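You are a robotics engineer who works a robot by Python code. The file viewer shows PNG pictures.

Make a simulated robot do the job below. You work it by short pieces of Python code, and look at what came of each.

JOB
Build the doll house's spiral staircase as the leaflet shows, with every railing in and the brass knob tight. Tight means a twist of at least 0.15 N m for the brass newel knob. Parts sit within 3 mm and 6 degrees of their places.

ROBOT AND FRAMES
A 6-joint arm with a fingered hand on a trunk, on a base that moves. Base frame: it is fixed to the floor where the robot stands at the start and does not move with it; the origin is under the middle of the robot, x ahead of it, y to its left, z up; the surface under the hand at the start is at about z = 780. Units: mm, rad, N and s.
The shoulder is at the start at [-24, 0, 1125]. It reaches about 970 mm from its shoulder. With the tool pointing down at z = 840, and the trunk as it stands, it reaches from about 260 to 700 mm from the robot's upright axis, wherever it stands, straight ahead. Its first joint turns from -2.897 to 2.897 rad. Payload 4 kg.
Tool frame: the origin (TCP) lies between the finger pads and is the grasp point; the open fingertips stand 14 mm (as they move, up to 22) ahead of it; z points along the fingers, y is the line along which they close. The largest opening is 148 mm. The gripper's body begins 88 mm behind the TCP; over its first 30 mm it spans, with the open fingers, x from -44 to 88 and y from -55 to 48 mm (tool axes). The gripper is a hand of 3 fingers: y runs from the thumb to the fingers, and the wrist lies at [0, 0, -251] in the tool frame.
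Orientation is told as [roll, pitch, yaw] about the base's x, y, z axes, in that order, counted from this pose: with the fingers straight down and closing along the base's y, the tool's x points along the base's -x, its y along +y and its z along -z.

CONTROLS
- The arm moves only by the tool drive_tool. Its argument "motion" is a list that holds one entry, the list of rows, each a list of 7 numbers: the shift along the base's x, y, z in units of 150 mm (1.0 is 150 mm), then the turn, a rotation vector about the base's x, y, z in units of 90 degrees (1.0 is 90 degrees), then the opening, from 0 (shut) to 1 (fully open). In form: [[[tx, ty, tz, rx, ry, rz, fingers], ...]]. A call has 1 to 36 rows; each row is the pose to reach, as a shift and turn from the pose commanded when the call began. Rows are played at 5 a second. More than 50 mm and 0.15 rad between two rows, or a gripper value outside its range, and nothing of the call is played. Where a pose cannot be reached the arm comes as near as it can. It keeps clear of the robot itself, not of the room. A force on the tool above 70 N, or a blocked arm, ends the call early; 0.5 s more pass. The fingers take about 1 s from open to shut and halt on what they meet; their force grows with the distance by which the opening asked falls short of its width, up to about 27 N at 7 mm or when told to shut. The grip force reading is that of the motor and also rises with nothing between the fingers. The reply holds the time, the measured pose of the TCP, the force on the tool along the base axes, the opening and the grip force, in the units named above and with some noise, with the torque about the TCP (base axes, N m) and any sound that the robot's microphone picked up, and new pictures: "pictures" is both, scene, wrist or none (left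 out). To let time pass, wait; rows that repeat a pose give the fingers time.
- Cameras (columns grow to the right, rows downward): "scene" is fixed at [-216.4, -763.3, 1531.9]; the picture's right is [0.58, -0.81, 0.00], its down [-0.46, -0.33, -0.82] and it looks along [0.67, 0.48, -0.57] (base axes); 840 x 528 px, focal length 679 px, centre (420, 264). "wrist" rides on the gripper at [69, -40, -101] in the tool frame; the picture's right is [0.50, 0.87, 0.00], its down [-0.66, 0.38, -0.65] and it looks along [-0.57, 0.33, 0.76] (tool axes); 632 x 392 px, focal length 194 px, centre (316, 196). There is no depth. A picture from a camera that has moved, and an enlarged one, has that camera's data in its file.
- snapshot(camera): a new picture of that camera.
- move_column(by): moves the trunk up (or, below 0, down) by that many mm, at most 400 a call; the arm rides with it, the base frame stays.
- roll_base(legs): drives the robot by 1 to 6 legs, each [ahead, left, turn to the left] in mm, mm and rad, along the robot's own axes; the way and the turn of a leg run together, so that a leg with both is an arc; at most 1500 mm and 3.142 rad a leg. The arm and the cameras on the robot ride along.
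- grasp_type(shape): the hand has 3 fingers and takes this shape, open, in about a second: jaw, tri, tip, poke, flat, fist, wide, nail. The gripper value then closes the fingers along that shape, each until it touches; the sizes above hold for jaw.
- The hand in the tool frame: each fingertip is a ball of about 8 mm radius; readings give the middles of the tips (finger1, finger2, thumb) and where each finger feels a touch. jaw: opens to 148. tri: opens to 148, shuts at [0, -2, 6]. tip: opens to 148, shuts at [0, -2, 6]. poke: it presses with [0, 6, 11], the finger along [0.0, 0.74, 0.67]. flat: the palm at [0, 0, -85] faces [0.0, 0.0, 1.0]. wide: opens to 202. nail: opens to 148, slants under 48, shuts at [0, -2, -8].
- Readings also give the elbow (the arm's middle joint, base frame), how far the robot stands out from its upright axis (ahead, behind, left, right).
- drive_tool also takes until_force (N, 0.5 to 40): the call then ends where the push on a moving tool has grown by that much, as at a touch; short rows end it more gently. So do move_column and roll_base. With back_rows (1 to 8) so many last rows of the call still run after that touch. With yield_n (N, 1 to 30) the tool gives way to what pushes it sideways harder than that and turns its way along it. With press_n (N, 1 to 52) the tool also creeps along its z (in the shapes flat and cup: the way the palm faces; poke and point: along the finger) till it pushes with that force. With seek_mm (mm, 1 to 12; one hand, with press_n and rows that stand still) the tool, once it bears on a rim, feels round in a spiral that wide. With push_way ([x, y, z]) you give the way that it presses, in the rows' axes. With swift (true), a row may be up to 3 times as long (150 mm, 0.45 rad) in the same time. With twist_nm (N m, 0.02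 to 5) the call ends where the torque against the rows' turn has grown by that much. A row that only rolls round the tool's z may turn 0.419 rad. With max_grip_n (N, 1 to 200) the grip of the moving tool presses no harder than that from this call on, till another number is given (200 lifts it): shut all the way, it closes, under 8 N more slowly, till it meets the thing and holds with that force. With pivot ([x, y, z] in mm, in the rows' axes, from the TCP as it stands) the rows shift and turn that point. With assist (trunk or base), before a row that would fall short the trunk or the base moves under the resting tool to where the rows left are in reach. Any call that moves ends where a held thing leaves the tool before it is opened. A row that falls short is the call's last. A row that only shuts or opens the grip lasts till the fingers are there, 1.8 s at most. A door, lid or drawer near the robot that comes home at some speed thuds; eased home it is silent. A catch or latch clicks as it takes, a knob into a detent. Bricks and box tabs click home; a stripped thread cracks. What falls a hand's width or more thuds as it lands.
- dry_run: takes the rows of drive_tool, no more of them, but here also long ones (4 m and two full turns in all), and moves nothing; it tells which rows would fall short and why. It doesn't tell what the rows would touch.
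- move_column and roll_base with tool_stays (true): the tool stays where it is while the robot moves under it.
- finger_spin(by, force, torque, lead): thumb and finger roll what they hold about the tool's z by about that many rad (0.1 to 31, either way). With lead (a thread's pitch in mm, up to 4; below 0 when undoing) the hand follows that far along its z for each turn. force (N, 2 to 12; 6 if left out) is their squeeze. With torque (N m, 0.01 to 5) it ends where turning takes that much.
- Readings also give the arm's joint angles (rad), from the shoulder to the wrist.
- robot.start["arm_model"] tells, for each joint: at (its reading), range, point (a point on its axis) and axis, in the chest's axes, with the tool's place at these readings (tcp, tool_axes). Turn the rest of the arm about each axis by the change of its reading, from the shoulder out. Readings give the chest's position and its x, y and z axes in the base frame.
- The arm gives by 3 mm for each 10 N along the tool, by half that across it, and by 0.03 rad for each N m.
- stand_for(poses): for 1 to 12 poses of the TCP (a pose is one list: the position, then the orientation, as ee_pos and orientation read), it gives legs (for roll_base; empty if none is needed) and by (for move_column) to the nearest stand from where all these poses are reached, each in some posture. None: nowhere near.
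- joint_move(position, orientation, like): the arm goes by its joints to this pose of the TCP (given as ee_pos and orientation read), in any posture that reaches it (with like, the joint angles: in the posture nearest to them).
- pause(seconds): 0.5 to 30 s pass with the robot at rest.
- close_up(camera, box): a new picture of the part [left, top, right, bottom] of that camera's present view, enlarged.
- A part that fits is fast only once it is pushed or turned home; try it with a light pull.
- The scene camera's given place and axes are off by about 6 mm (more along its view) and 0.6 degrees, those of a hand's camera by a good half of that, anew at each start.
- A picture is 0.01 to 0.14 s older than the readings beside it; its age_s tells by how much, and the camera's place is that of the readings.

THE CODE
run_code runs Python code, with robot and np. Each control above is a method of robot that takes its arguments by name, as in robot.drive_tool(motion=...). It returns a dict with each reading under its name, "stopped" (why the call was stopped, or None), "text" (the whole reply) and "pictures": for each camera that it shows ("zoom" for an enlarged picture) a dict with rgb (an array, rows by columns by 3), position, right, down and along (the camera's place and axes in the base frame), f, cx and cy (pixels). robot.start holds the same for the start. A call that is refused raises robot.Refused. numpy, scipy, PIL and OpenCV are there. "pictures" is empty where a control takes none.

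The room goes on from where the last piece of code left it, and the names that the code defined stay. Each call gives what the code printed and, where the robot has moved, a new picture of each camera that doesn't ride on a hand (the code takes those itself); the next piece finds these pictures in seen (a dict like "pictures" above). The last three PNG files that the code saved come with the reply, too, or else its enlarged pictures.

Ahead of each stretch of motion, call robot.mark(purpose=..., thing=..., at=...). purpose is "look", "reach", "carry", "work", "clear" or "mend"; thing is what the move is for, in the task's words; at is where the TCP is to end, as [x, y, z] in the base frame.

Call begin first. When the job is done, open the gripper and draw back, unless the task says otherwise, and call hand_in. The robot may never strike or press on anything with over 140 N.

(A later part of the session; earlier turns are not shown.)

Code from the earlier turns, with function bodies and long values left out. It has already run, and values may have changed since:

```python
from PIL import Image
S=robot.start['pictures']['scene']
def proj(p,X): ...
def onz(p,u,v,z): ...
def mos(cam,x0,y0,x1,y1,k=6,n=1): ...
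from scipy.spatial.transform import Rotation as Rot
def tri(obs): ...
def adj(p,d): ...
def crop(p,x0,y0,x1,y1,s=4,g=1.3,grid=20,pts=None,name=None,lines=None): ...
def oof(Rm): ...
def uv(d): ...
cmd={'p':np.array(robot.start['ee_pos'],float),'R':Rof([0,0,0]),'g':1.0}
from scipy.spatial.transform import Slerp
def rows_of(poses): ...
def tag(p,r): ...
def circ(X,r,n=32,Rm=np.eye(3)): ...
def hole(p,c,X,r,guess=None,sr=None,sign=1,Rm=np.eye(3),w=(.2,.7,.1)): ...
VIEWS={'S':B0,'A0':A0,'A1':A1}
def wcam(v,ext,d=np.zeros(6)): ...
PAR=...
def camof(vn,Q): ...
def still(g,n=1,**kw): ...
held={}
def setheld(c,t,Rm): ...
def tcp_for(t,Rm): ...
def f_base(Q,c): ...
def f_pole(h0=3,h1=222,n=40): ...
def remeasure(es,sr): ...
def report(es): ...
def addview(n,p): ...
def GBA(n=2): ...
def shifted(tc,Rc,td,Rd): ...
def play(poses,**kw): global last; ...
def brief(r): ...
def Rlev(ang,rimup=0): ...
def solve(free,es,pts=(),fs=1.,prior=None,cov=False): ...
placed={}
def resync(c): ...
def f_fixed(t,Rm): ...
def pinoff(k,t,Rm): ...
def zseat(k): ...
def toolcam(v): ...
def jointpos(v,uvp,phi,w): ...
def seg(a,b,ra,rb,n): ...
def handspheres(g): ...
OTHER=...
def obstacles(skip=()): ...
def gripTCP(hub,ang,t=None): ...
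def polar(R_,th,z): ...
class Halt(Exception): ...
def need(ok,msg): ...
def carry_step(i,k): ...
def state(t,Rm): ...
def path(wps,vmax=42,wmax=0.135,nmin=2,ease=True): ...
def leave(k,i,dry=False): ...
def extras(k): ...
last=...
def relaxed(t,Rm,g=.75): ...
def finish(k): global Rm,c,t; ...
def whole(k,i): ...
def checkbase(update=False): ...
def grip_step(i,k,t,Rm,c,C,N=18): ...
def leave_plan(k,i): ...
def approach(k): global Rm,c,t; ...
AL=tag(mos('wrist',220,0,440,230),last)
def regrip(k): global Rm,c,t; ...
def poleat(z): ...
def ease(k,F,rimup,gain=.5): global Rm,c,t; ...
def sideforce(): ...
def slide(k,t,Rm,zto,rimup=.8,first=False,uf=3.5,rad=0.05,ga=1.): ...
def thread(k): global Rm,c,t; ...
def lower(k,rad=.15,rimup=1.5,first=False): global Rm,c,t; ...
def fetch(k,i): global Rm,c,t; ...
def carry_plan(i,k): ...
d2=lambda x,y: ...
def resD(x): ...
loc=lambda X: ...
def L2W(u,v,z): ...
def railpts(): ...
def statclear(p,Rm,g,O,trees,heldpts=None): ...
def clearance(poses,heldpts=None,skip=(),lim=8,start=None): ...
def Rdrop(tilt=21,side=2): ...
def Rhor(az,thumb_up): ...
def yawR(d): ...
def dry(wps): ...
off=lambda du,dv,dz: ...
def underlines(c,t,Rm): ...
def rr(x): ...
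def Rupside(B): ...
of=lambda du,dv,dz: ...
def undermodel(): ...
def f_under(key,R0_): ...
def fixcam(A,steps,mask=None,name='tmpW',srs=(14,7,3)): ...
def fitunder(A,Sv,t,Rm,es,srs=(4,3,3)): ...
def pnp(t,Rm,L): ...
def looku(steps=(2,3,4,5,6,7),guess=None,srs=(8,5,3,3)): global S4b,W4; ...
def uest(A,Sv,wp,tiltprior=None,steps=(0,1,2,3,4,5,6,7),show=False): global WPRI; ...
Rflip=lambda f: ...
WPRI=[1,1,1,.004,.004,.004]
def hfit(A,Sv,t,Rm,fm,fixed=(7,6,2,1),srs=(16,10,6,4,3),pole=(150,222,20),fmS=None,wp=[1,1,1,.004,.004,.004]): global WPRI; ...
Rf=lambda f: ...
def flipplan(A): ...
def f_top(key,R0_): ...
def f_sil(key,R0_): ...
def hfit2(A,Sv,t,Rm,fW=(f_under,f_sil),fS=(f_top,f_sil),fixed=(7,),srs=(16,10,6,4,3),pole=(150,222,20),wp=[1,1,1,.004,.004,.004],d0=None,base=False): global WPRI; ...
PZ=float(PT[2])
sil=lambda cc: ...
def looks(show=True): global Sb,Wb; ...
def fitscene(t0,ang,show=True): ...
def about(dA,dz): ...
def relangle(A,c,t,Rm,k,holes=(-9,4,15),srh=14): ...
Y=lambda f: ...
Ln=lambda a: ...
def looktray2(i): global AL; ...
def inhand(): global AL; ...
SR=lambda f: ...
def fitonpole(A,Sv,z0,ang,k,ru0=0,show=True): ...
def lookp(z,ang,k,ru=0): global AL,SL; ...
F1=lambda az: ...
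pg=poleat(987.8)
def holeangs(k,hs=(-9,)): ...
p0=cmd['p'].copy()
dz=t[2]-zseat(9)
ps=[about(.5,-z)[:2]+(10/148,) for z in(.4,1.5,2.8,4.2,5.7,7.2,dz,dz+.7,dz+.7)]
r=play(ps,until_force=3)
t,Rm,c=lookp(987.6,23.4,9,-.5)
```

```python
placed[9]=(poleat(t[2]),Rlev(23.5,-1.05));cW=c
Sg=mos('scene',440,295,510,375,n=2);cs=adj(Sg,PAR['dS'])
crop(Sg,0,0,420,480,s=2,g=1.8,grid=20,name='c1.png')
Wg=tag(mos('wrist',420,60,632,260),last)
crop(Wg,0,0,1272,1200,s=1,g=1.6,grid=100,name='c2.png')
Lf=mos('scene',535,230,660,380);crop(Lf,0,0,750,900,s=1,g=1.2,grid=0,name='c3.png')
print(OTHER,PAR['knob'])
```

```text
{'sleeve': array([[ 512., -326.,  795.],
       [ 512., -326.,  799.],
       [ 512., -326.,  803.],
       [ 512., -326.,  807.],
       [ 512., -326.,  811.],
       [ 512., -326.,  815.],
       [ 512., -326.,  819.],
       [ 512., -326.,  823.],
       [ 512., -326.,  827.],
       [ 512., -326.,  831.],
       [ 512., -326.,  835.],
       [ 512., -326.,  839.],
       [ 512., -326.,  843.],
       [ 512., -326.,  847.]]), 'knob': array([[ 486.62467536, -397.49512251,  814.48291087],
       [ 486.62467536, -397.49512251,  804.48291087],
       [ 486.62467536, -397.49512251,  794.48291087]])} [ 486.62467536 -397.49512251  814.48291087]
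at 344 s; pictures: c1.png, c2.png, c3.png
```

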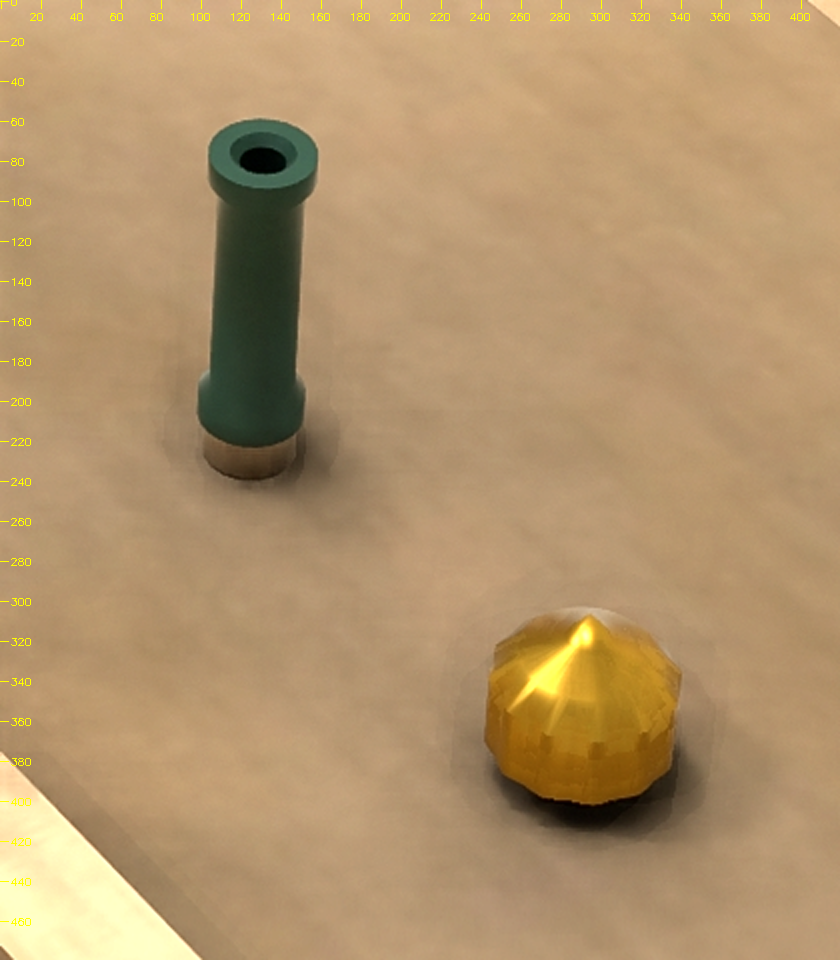

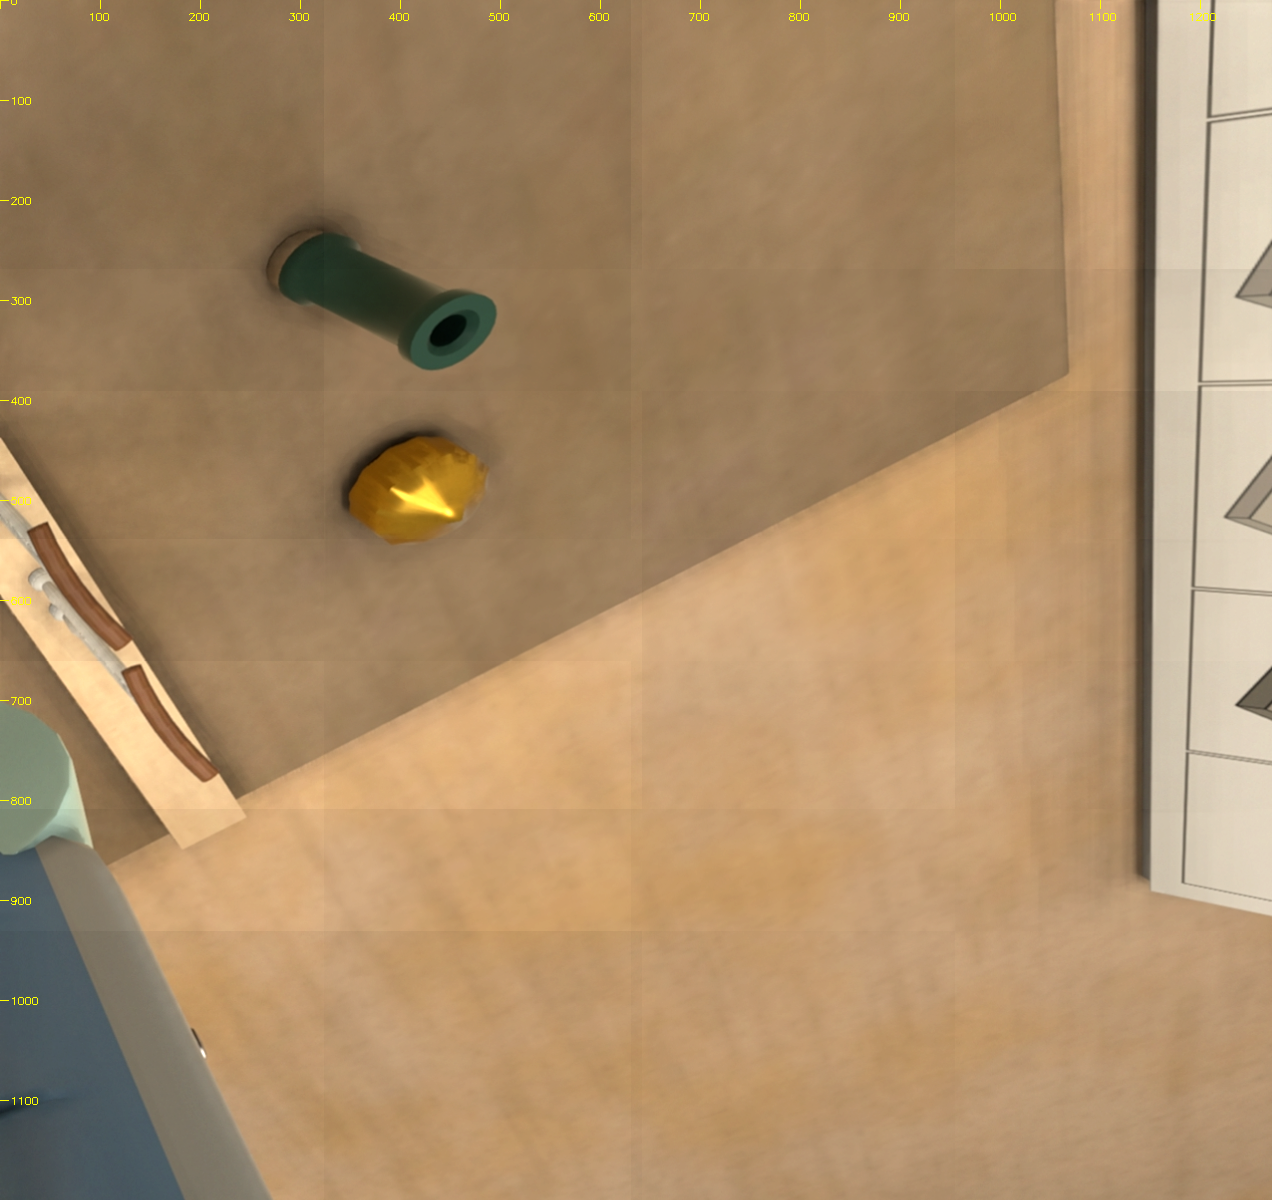

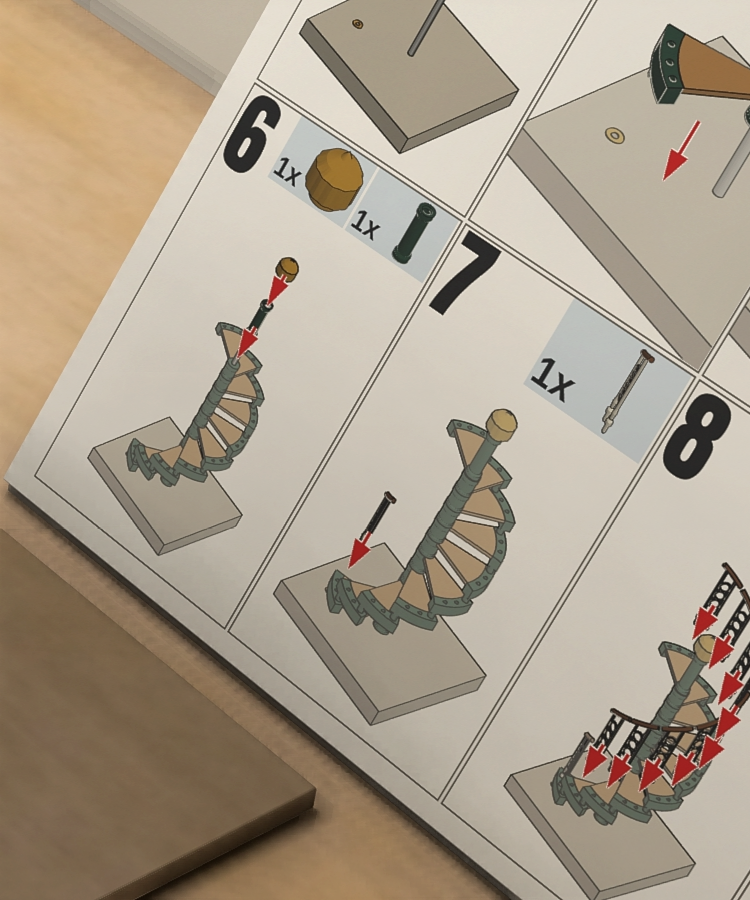

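```python
cw=dict(cW);cw.update(f=Wg['f'],cx=Wg['cx'],cy=Wg['cy'])
SLV,e=tri([(cs,(131,76)),(cw,(447.5,330))]);print(SLV,e)
KN,e=tri([(cs,(294,308)),(cw,(461,519))]);print(KN,e)
def zof(cam,xy,u,v):
    zs=np.arange(780,860,.1);P=proj(cam,np.c_[np.tile(xy,(len(zs),1)),zs]);j=np.argmin(((P-[u,v])**2).sum(1));return round(zs[j],1),P[j].round(1)
sc=np.linalg.norm(SLV-cs['position'])/cs['f'];print('mm/px',sc,'flange',55*sc,'shaft',43.5*sc,'chamfer',33*sc,'bore',23.5*sc)
d=(SLV-cs['position'])*[1,1,0];d/=np.linalg.norm(d)
print('sleeve bottom',zof(cs,SLV[:2]-6.9*d[:2],125,223),'peg bottom',zof(cs,SLV[:2]-6.*d[:2],124,238.5),'flange low',zof(cs,SLV[:2]-6.9*d[:2],130,103))
sc=np.linalg.norm(KN-cs['position'])/cs['f'];print('knob dia',97*sc)
d=(KN-cs['position'])*[1,1,0];d/=np.linalg.norm(d)
print('knob bottom',zof(cs,KN[:2]-12*d[:2],292,401),'shoulder',zof(cs,KN[:2]-12*d[:2],293,372))
L=[]
for z in(793,806):L.append(proj(cs,np.array([KN*[1,1,0]+12*uv(a)+[0,0,z] for a in range(0,361,15)])))
crop(Sg,220,280,370,430,s=6,g=1.8,grid=20,lines=L,name='c1.png');
```

```text
[ 514.23465207 -328.17779114  842.90282097] [array([-1.5,  1. ]), array([ 3.2, -0.8])]
[ 486.32410132 -398.07344884  817.19886536] [array([ 0.1, -0.1]), array([-0.2,  0. ])]
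mm/px 0.27031766792412215 flange 14.867471735826719 shaft 11.758818554699314 chamfer 8.92048304149603 bore 6.352465196216871
sleeve bottom (np.float64(797.1), array([122.3, 222.8])) peg bottom (np.float64(790.6), array([121.5, 238.5])) flange low (np.float64(839.5), array([128.2, 103. ]))
knob dia 25.55680406884937
knob bottom (np.float64(795.6), array([286.3, 400.5])) shoulder (np.float64(805.8), array([288.7, 371.7]))
at 344 s; pictures: c1.png
```

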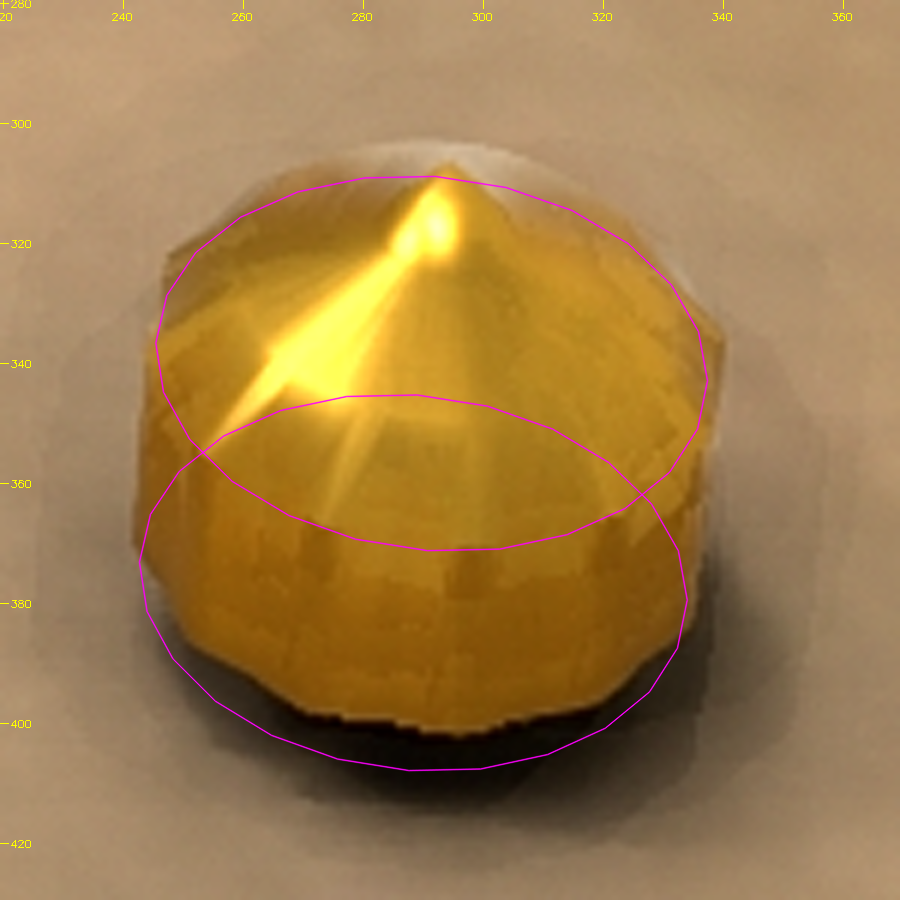

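```python
SLV=np.array([515.2,-327.3,841.6]);OTHER['sleeve']=np.array([[515.2,-327.3,z] for z in np.arange(795,836,4.)])
c=cW;resync(c);p0=cmd['p'].copy();R1=cmd['R'].copy();psi0=np.degrees(oof(R1)[2]);psi0=psi0-360 if psi0>60 else psi0;psi1=-76;g=32/148
Y=lambda f:yawR(psi0+(psi1-psi0)*f)
first=[(p0,R1,24/148),(p0+[0,0,3],R1,g)]
sv=dict(cmd);cmd.update(p=first[-1][0].copy(),g=g)
pre=SLV+[0,0,14]
wps=[(poleat(1010),Y(.02),g),(poleat(1052),Y(.14),g),(poleat(1074)+[8,-14,0],Y(.27),g),(np.array([475,-235,1035.]),Y(.55),g),(np.array([508,-312,925.]),Y(.88),g),(pre,Y(1),g)]
ps=path(wps,vmax=42,wmax=.14);print(len(ps),clearance(ps,lim=12));cmd.update(sv)
need(robot.dry_run(motion=[rows_of(first+ps)])['text'].startswith('every row'),'reach')
robot.mark(purpose='clear',thing='step 10',at=list(map(float,poleat(1060))))
r=play(first);print(brief(r))
robot.mark(purpose='reach',thing='green sleeve',at=list(map(float,SLV-[0,0,4])))
r=play(ps+[ps[-1]]);print(brief(r))
Wg=tag(mos('wrist',260,110,372,230),last);c=wcam(Wg,PAR['ext']);Sg=mos('scene',440,280,490,340,n=2);cs=adj(Sg,PAR['dS'])
crop(Wg,0,0,672,720,s=1,g=1.6,grid=50,lines=[proj(c,circ(SLV,r_,33)) for r_ in(7.3,4.4)],name='c1.png');crop(Sg,0,0,300,360,s=2,g=1.8,grid=20,lines=[proj(cs,circ(SLV,r_,33)) for r_ in(7.3,4.4)],name='c3.png')
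placed[9]=fitscene(poleat(zseat(9)),23.5)
```

```text
17 {('step9', 'tip'): (11.4, 0), ('step10', 'tip'): (3.8, 0), ('pole', 'tip'): (10.1, 5)}
t=345.4 ee_pos=[427.6, -132.6, 988.2] force=[-0.5, 0.3, 0.7] torque=[0.01, 0.02, -0.04] grip_width=31.6 gripper_force=0.0
t=349.4 ee_pos=[515.4, -326.8, 856.0] force=[-0.4, -0.6, 0.2] torque=[-0.02, 0.02, 0.01] grip_width=32.1 gripper_force=0.0
  tmpS f_step 120/125 rms 0.32;
 z 987.49 ang 22.68 rimup -1.21 roll 0.14 [ 0.12 -0.12]
at 349 s; pictures: scene, c1.png, c3.png, c2.png
```

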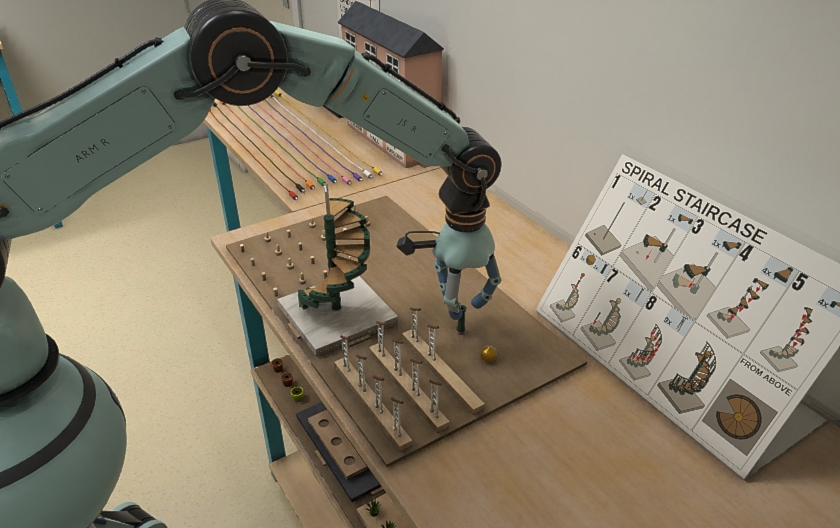

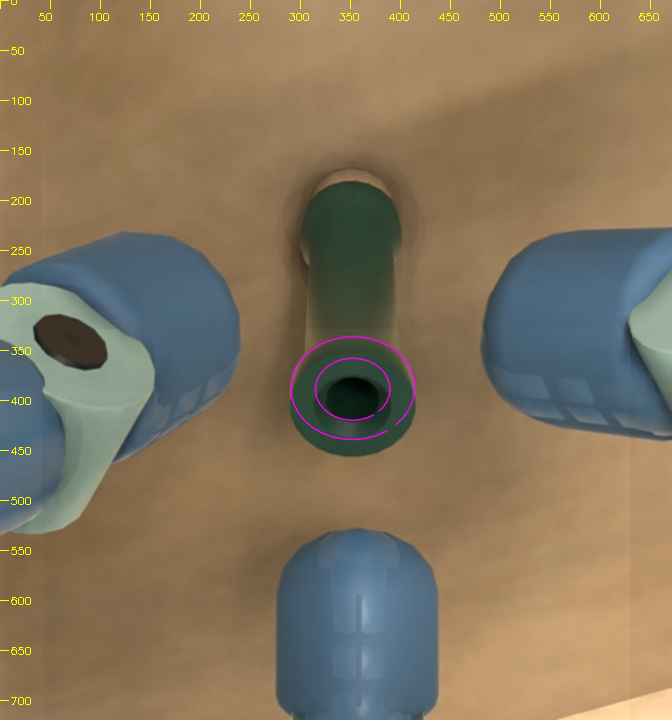

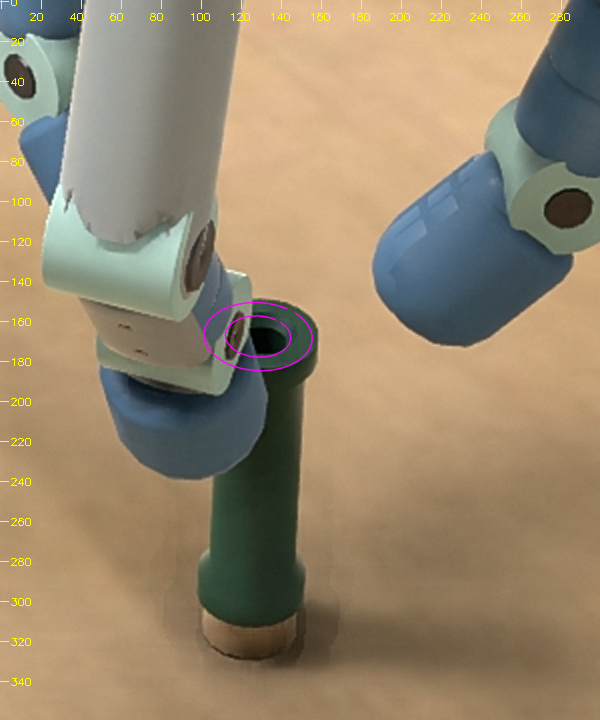

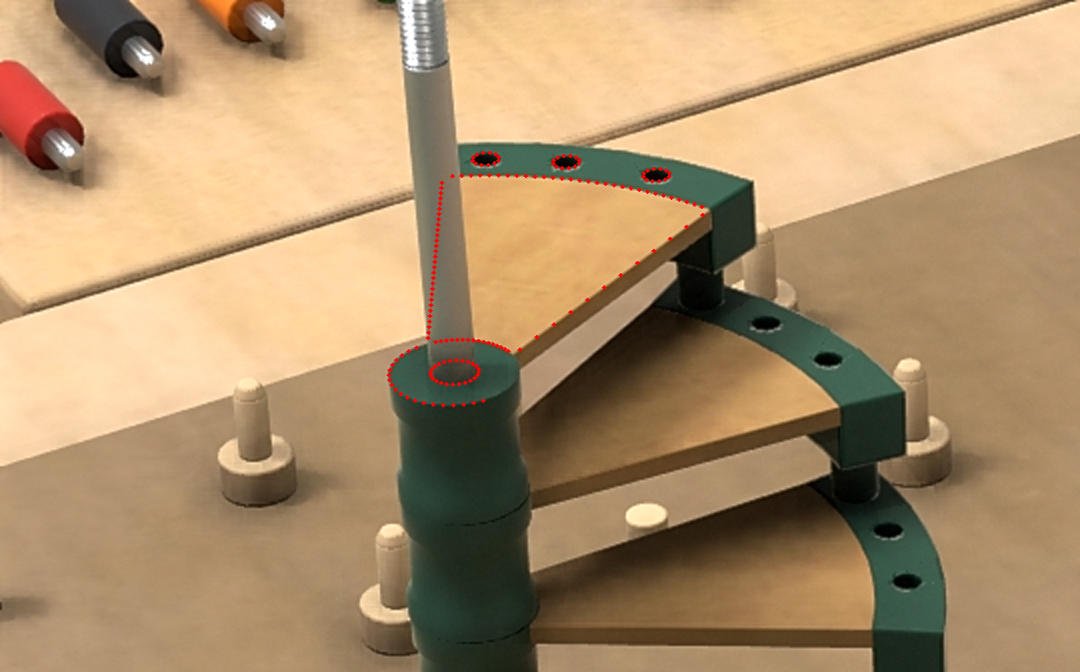

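```python
X,e=tri([(cs,(131,166)),(c,(353,406))]);print(X,e)
SLEN=[46.]
def f_slv(key,R0_):
    def f(Q,c):
        x=Q[key];Rm=Rot.from_rotvec(x[3:]).as_matrix()@R0_;t=x[:3];ax=Rm[:,2];X=[];N=[];T=[];L=SLEN[0]
        e=np.cross(t-c['position'],ax);e/=np.linalg.norm(e)
        for r_,zs in((5.8,np.linspace(-12,-L+10,12)),(7.25,(-L+1,-L+2,-L+3,-1,-2))):
            for z in zs:
                for s in(-1,1): X.append(t+ax*z+s*r_*e);N.append(s*e);T.append(ax)
        n_=np.cross(ax,e);n_*=np.sign(n_@(c['position']-t))
        for a_ in np.radians(np.arange(0,360,15)):
            u_=np.cos(a_)*n_+np.sin(a_)*e
            X.append(t+7.25*u_);N.append(u_);T.append(np.cross(ax,u_))
            if np.cos(a_)>.1: X.append(t-L*ax+7.25*u_);N.append(u_);T.append(np.cross(ax,u_))
            if np.cos(a_)<.1: X.append(t+4.4*u_);N.append(u_);T.append(np.cross(ax,u_))
        return np.array(X),np.array(N),np.array(T),np.full(len(X),-1)
    return f
def gfit(A,Sv,t,Rm,fm,fixedfs=(),srs=(10,6,4,3),wp=[.6,.6,.6,.0015,.0015,.0015],tiltsd=None,d0=None,camsrs=(12,6,3),rotz=1e-3):
    global WPRI
    WPRI=wp;mk=lambda v,f:dict(v=v,f=f,mask=None,sig=1.)
    addview('tmpW',A);tl=None
    if d0 is not None: PAR['dtmpW']=np.array(d0,float)
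    c0=camof('tmpW',PAR);es=[mk('tmpW',f) for f in fixedfs]
    if es:
        for sr in camsrs: remeasure(es,sr);solve(['dtmpW'],es,fs=max(1,sr/4))
    if t is None: c1=camof('tmpW',PAR);t,Rm=c1['tp']+c1['tR']@held['t'],c1['tR']@held['R']
    PAR['tmpH']=np.r_[t,0,0,0];es.append(mk('tmpW',fm('tmpH',Rm)))
    if Sv is not None: addview('tmpS',Sv);es.append(mk('tmpS',fm('tmpH',Rm)))
    pr=lambda Q:np.r_[Q['tmpH'][3:5]/(tiltsd or .1),Q['tmpH'][5]/rotz,(Q['tmpH'][:3]-t)/5]
    for sr in srs: remeasure(es,sr);sd=solve(['dtmpW','tmpH'],es,fs=max(1,sr/4),prior=pr)
    report(es);x=PAR.pop('tmpH');t,Rm=x[:3],Rot.from_rotvec(x[3:]).as_matrix()@Rm;c=camof('tmpW',PAR);cs=camof('tmpS',PAR) if Sv is not None else None
    del VIEWS['tmpW'],PAR['dtmpW'];VIEWS.pop('tmpS',None);WPRI=[.6,.6,.6,.0015,.0015,.0015]
    return t,Rm,c,cs
def mpts(fm,t,Rm,cc): return proj(cc,fm('x',Rm)({'x':np.r_[t,0,0,0]},cc)[0])
t,Rm,c,cs=gfit(Wg,Sg,X,np.eye(3),f_slv);print(t,np.degrees(Rm[:2,2]),c['tp']-t)
crop(Wg,200,100,500,500,s=2,g=1.6,grid=50,pts=mpts(f_slv,t,Rm,c),name='c1.png');crop(Sg,60,130,200,350,s=4,g=1.8,grid=20,pts=mpts(f_slv,t,Rm,cs),name='c3.png');
```

```text
[ 515.86905366 -328.08319919  842.61583154] [array([ 1.5, -1.4]), array([-1.3, -4.5])]
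  tmpW f_slv 55/60 rms 0.65;  tmpS f_slv 57/60 rms 0.48;
[ 514.71697299 -328.31355462  843.04722912] [-0.14814329  0.1719952 ] [-0.23327982  0.99254606 11.76205883]
at 349 s; pictures: c1.png, c3.png
```

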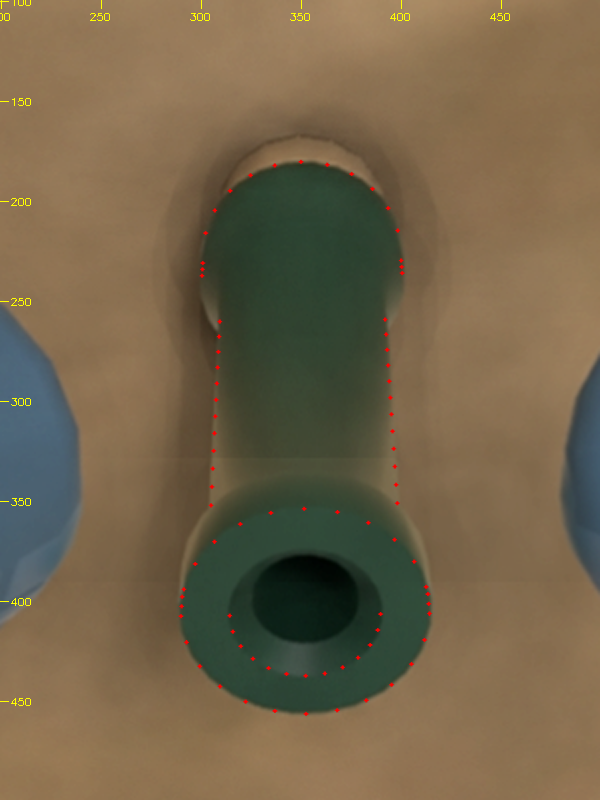

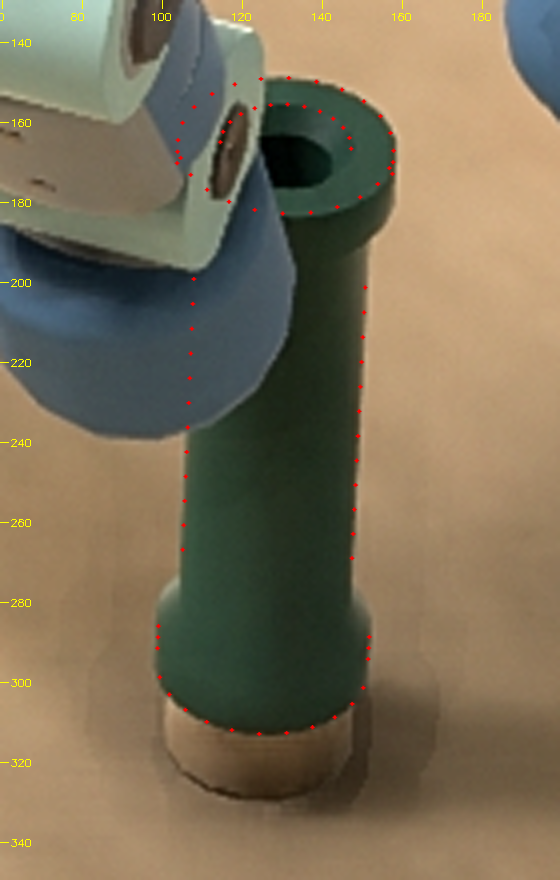

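```python
resync(c);p0=cmd['p'].copy();Rg=yawR(-76);pg=t+[0,0,-8];SLV=t.copy();del OTHER['sleeve']
ps=[(p0+(pg-p0)*np.array(f),Rg,g_/148) for f,g_ in(((.6,.6,.2),30),((1,1,.6),27),((1,1,.9),25),((1,1,1),24),((1,1,1),24))]
r=play(ps);print(brief(r),r.get('touch'))
r=still(5/148,1,max_grip_n=5);print(brief(r),r['fingertips'],r.get('touch'))
Wg=tag(mos('wrist',260,110,372,230),last);Sg=mos('scene',440,280,490,340,n=1)
t,Rm,c,cs=gfit(Wg,Sg,t,np.eye(3),f_slv,srs=(16,10,6,4,3));print(t,np.degrees(Rm[:2,2]),c['tp']-t);setheld(c,t,Rm)
crop(Wg,100,150,600,650,s=2,g=1.6,grid=50,pts=mpts(f_slv,t,Rm,c),name='c1.png');
```

```text
t=350.9 ee_pos=[515.0, -328.4, 835.6] force=[-0.1, 0.2, 0.4] torque=[-0.03, -0.01, 0.03] grip_width=24.6 gripper_force=0.1 None
t=352.0 ee_pos=[514.9, -328.5, 835.6] force=[0.5, -0.7, -0.5] mean force=[0.2, -0.2, 0.2] torque=[0.0, -0.02, 0.01] grip_width=11.6 gripper_force=5.3 [[12.1, 6.3, 5.2], [-10.2, 5.3, 4.9], [-0.5, -13.4, 6.0]] [[6.6, 3.2, 4.9], [-5.3, 2.7, 5.9], [0.1, -8.1, 5.1]]
  tmpW f_slv 42/45 rms 0.51;  tmpS f_slv 50/54 rms 0.60;
[ 513.1376239  -327.22745579  844.47796066] [-1.84411228  1.99991236] [ 1.74568061 -1.87223356 -9.20847477]
at 352 s; pictures: scene, c1.png
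```

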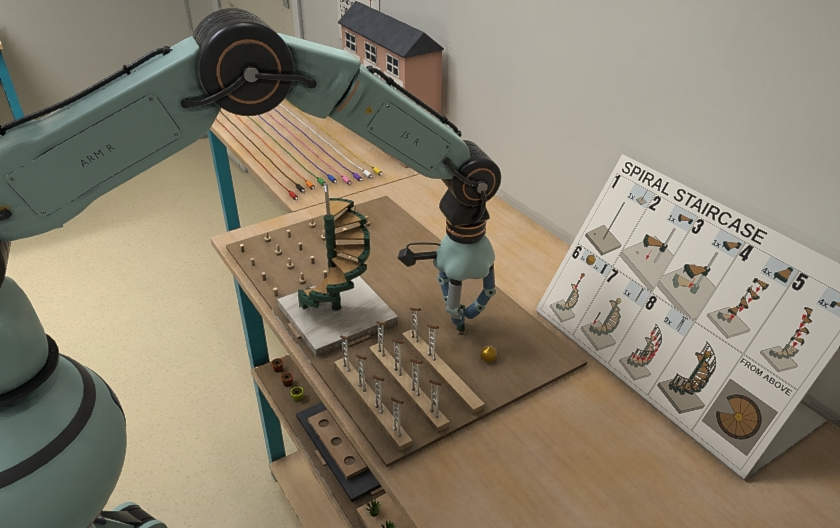

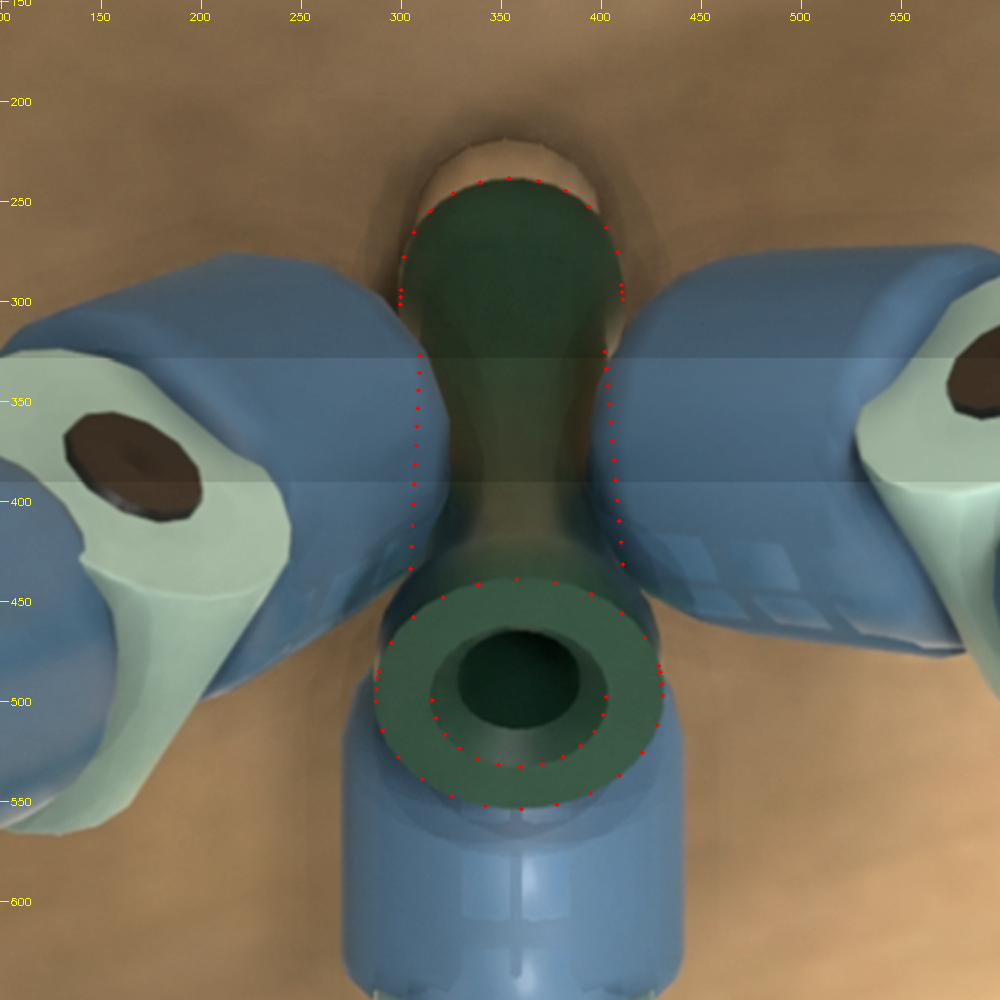

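```python
resync(c);gs=5/148;held['g']=11/148
p0=cmd['p'].copy();R1=cmd['R'].copy()
robot.mark(purpose='carry',thing='green sleeve',at=list(map(float,poleat(1025))))
r=play([(p0+[0,0,z],R1,gs) for z in(2,5,10,16,23,30)]);print(brief(r),r['fingertips'],r.get('touch'))
Wg=tag(mos('wrist',260,110,372,230),last);Sg=mos('scene',440,268,490,330,n=1)
t,Rm,c,cs=gfit(Wg,Sg,None,None,f_slv,srs=(16,10,6,4,3));print(t,np.degrees(Rm[:2,2]),c['tp']-t);setheld(c,t,Rm)
crop(Wg,100,150,600,650,s=2,g=1.6,grid=50,pts=mpts(f_slv,t,Rm,c),name='c1.png')
need(not r['stopped'] and np.degrees(np.linalg.norm(Rm[:2,2]))<6,'tilt')
resync(c);p0=cmd['p'].copy()
Rlv=Rot.from_rotvec(np.cross(Rm[:,2],[0,0,1])).as_matrix()@Rm
pe,Re=tcp_for(poleat(PZ+46+5),Rlv);Sl=Slerp([0,1],Rot.from_matrix([cmd['R'],Re]));SR=lambda f:Sl(f).as_matrix()
wps=[(p0+[-3,6,50],SR(.2),gs),(np.array([490,-270,1040.]),SR(.6),gs),(pe+[12,-28,14],SR(.95),gs),(pe,Re,gs)]
_sl=np.array([7.3*uv(a)+[0,0,z] for a in range(0,360,60) for z in np.linspace(0,-46,8)])
ps=path(wps,vmax=38);print(len(ps),clearance(ps,_sl,lim=14))
r=play(ps+[ps[-1]]*2);print(brief(r),r['fingertips'])
def lookslv(show=True):
    global Wg,Sg
    Wg=tag(mos('wrist',220,0,440,230),last);u=proj(S,cmd['p']-[0,0,25]);Sg=mos('scene',int(u[0]-25),int(u[1]-30),int(u[0]+25),int(u[1]+30),n=2)
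    t,Rm,c,cs=gfit(Wg,Sg,None,None,f_slv,fixedfs=[f_base,f_pole(182,222,14)]+[f_fixed(*placed[j]) for j in(0,1,2,3,9)],srs=(14,8,5,3,3));setheld(c,t,Rm)
    b=t-46*Rm[:,2];print('bottom-pole',(b-poleat(b[2]))[:2].round(2),'z-tip',round(b[2]-PZ,2),'above seat',round(b[2]-zseat(9),2),'tilt',np.degrees(Rm[:2,2]).round(2),'inhand',held['t'].round(2))
    i1=crop(Wg,400,600,800,1250,s=1,g=1.6,grid=0,pts=mpts(f_slv,t,Rm,c),lines=[proj(c,np.array([poleat(990),poleat(PZ)]))]);i2=crop(Sg,0,17,300,342,s=2,g=1.8,grid=0,pts=mpts(f_slv,t,Rm,cs))
    Image.fromarray(np.hstack([i1,i2])).save('c2.png');return t,Rm,c
t,Rm,c=lookslv()
```

```text
t=353.6 ee_pos=[515.5, -327.9, 866.8] force=[-0.7, 0.1, 0.6] torque=[0.01, 0.01, 0.06] grip_width=11.6 gripper_force=4.7 [[12.1, 6.3, 5.2], [-9.4, 6.3, 5.4], [-0.5, -13.4, 6.0]] [[7.3, 3.3, 6.7], [-5.5, 2.6, 7.0], [0.1, -7.6, 5.9]]
  tmpW f_slv 48/49 rms 0.61;  tmpS f_slv 45/55 rms 0.62;
[ 513.27388562 -327.46513601  874.44510523] [-1.46679279  0.66857958] [ 1.50243871 -1.48748855 -9.03644194]
13 {('pole', 'held'): (6.5, 11)}
t=357.1 ee_pos=[429.6, -133.0, 1087.8] force=[0.5, -0.6, -0.2] mean force=[0.3, -0.11, -0.12] torque=[0.02, -0.02, -0.01] grip_width=13.6 gripper_force=5.0 [[12.1, 6.4, 5.3], [-10.2, 5.6, 5.7], [0.5, -13.2, 4.7]]
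  tmpW f_base 66/67 rms 0.28;  tmpW f_pole 23/24 rms 0.83;  tmpW f_fixed 54/65 rms 0.71;  tmpW f_fixed 45/60 rms 0.76;  tmpW f_fixed 47/71 rms 0.52;  tmpW f_fixed 51/67 rms 0.52;  tmpW f_fixed 116/123 rms 0.47;  tmpW f_slv 34/49 rms 0.64;  tmpS f_slv 44/48 rms 0.55;
bottom-pole [ 0.27 -0.37] z-tip 4.98 above seat 62.89 tilt [1.38 2.01] inhand [ 1.85  0.01 -8.62]
at 357 s; pictures: scene, c1.png, c2.png
```

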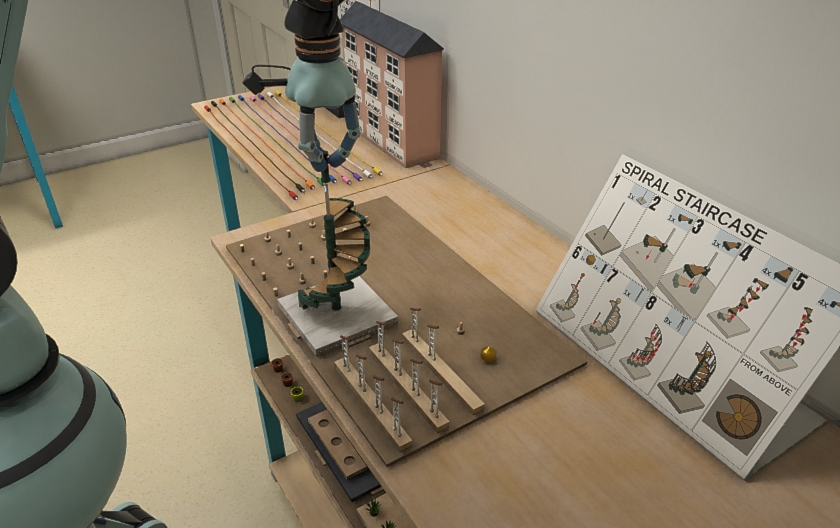

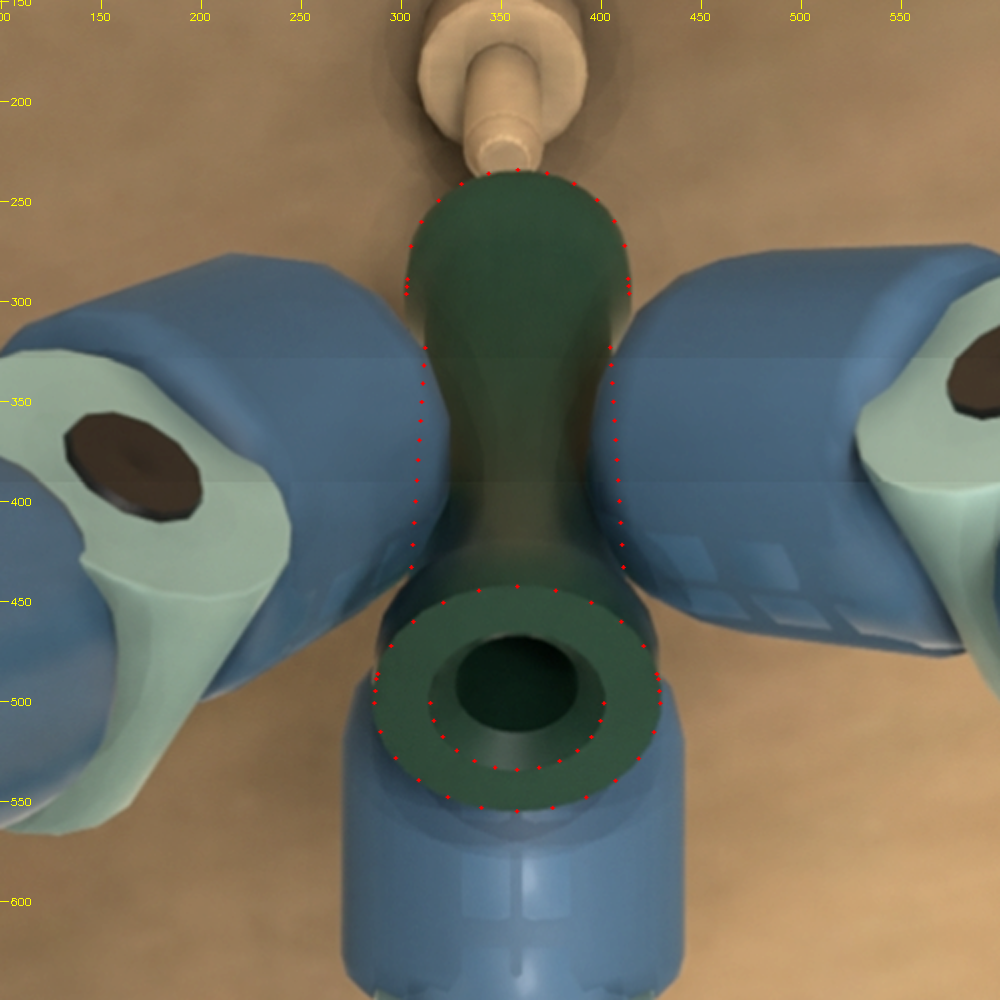

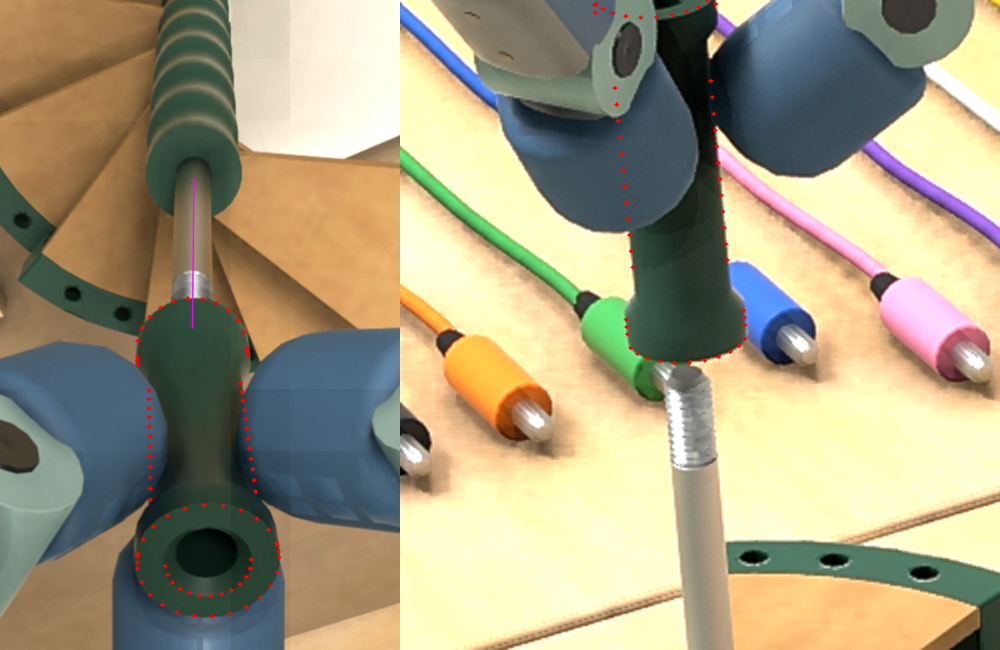

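```python
resync(c);b=t-46*Rm[:,2];Rlv=Rot.from_rotvec(np.cross(Rm[:,2],[0,0,1])).as_matrix()@Rm
p2,R2=shifted(b,Rm,poleat(b[2]),Rlv);dz=b[2]-zseat(9)
zs=[.5,2.5,4.5,7,10,14]+list(np.arange(19,dz-4,5))+[dz-2,dz-.5,dz+.7]
r=play([(p2+[0,0,-z],R2,gs) for z in zs],until_force=3);print(brief(r),r['fingertips'],r.get('touch'))
t,Rm,c=lookslv()
```

```text
STOP stopped in row 13: the force on the tool changed by as much as was ask t=360.1 ee_pos=[428.3, -135.0, 1049.6] force=[1.6, 0.7, 0.4] torque=[0.04, -0.04, 0.01] grip_width=8.0 gripper_force=4.9 [[7.3, 5.3, 5.2], [-5.6, 3.2, 4.8], [-0.4, -9.2, 4.4]] [[4.5, 0.5, 6.0], [-0.3, 0.2, 5.9], [1.0, -2.9, 5.7]]
  tmpW f_base 69/69 rms 0.35;  tmpW f_pole 1/1 rms 0.75;  tmpW f_fixed 53/65 rms 0.68;  tmpW f_fixed 39/52 rms 0.72;  tmpW f_fixed 44/58 rms 0.55;  tmpW f_fixed 53/69 rms 0.71;  tmpW f_fixed 81/89 rms 0.51;  tmpW f_slv 9/13 rms 0.42;  tmpS f_slv 24/35 rms 0.69;
bottom-pole [-0.7  -0.24] z-tip -32.75 above seat 25.16 tilt [ 1.1  -2.07] inhand [ 0.76 -0.46 -8.82]
at 360 s; pictures: scene, c2.png
```

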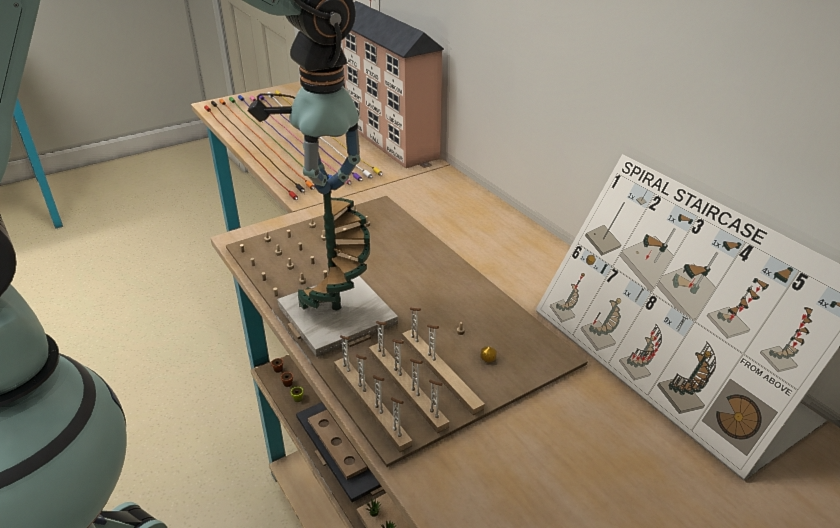

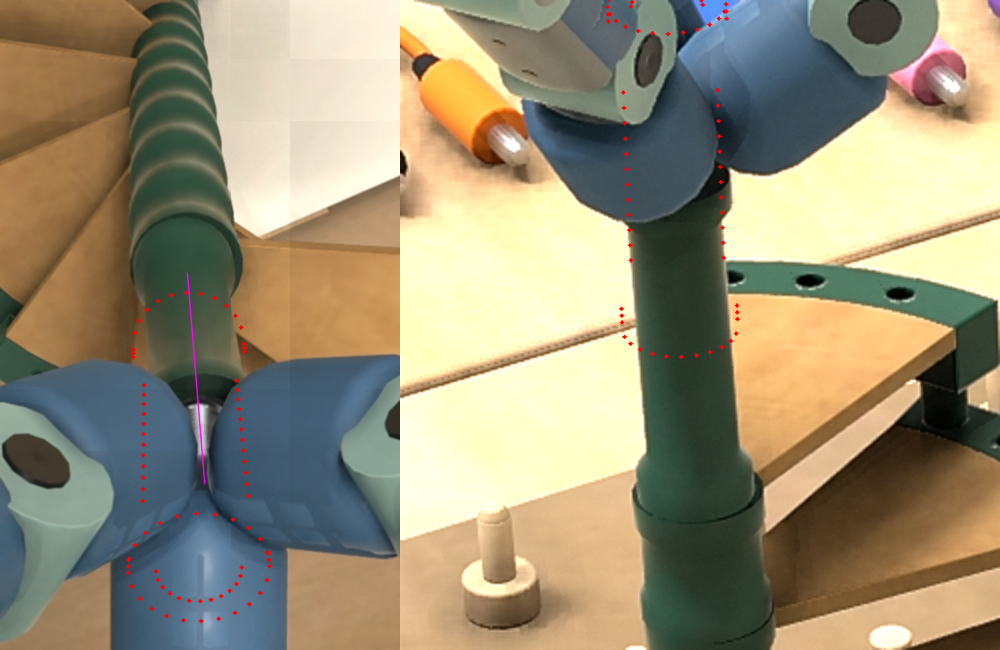

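```python
resync(c)
robot.mark(purpose='clear',thing='green sleeve',at=list(map(float,poleat(1070))))
r=robot.grasp_type(shape='tip');last=r;cmd['g']=1.;print(brief(r),r['fingertips'],r['shape'])
OTHER['sleeve']=np.array([poleat(z) for z in np.arange(990,1028,4.)]);KN=np.array([486.6,-397.9,817.]);OTHER['knob']=np.array([[486.6,-397.9,z] for z in(801,804)])
p0=cmd['p'].copy();psi0=-76;psi1=20.3;Y=lambda f:yawR(psi0+(psi1-psi0)*f);g=46/148
pre=np.array([486.6,-397.9,826.])
wps=[(p0+[3,-8,22],Y(.1),.9),(np.array([455,-235,1050.]),Y(.4),.62),(np.array([484,-365,935.]),Y(.82),g),(pre+[0,0,25],Y(.98),g),(pre,Y(1),g)]
ps=path(wps,vmax=42,wmax=.14);print(len(ps),clearance(ps,lim=14))
need(robot.dry_run(motion=[rows_of(ps)])['text'].startswith('every row'),'reach')
robot.mark(purpose='reach',thing='brass knob',at=[486.6,-397.9,808.])
r=play(ps+[ps[-1]]);print(brief(r),r['fingertips'],r['joints allow a turn about the tool\'s z of'])
Wg=tag(mos('wrist',260,110,372,230),last);c=wcam(Wg,PAR['ext']);Sg=mos('scene',465,325,515,375,n=2);cs=adj(Sg,PAR['dS'])
poly=lambda z,R_=12.75:np.array([KN*[1,1,0]+R_*uv(5.3+a)+[0,0,z] for a in range(0,361,30)])
i1=crop(Wg,150,150,550,600,s=2,g=1.6,grid=50,lines=[proj(c,poly(z)) for z in(796,806.5)],pts=proj(c,KN[None]),name='c1.png');i2=crop(Sg,0,0,300,300,s=3,g=1.8,grid=20,lines=[proj(cs,poly(z)) for z in(796,806.5)],name='c2.png')
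u=proj(S,poleat(1015));Sp=mos('scene',int(u[0]-20),int(u[1]-25),int(u[0]+20),int(u[1]+25),n=2);cs2=adj(Sp,PAR['dS'])
crop(Sp,0,0,240,300,s=3,g=1.8,grid=20,pts=mpts(f_slv,poleat(zseat(9)+46),np.eye(3),cs2),name='c3.png');
```

```text
t=361.0 ee_pos=[427.8, -135.1, 1049.5] force=[-0.1, 0.7, -0.2] torque=[0.03, -0.01, 0.02] grip_width=138.2 gripper_force=0.0 [[67.0, 38.9, 6.6], [-68.8, 41.3, 7.0], [0.4, -79.1, 7.0]] tip
16 {('pole', 'tip'): (1.2, 4), ('sleeve', 'tip'): (12.7, 4), ('knob', 'tip'): (14.0, 15)}
t=364.8 ee_pos=[485.7, -396.7, 827.2] force=[-0.9, 0.2, -0.2] torque=[-0.03, 0.01, -0.01] grip_width=46.6 gripper_force=0.0 [[27.1, 15.0, 5.9], [-27.3, 16.2, 6.4], [0.1, -30.4, 6.0]] [5.585, -0.349]
at 365 s; pictures: scene, c1.png, c2.png, c3.png
```

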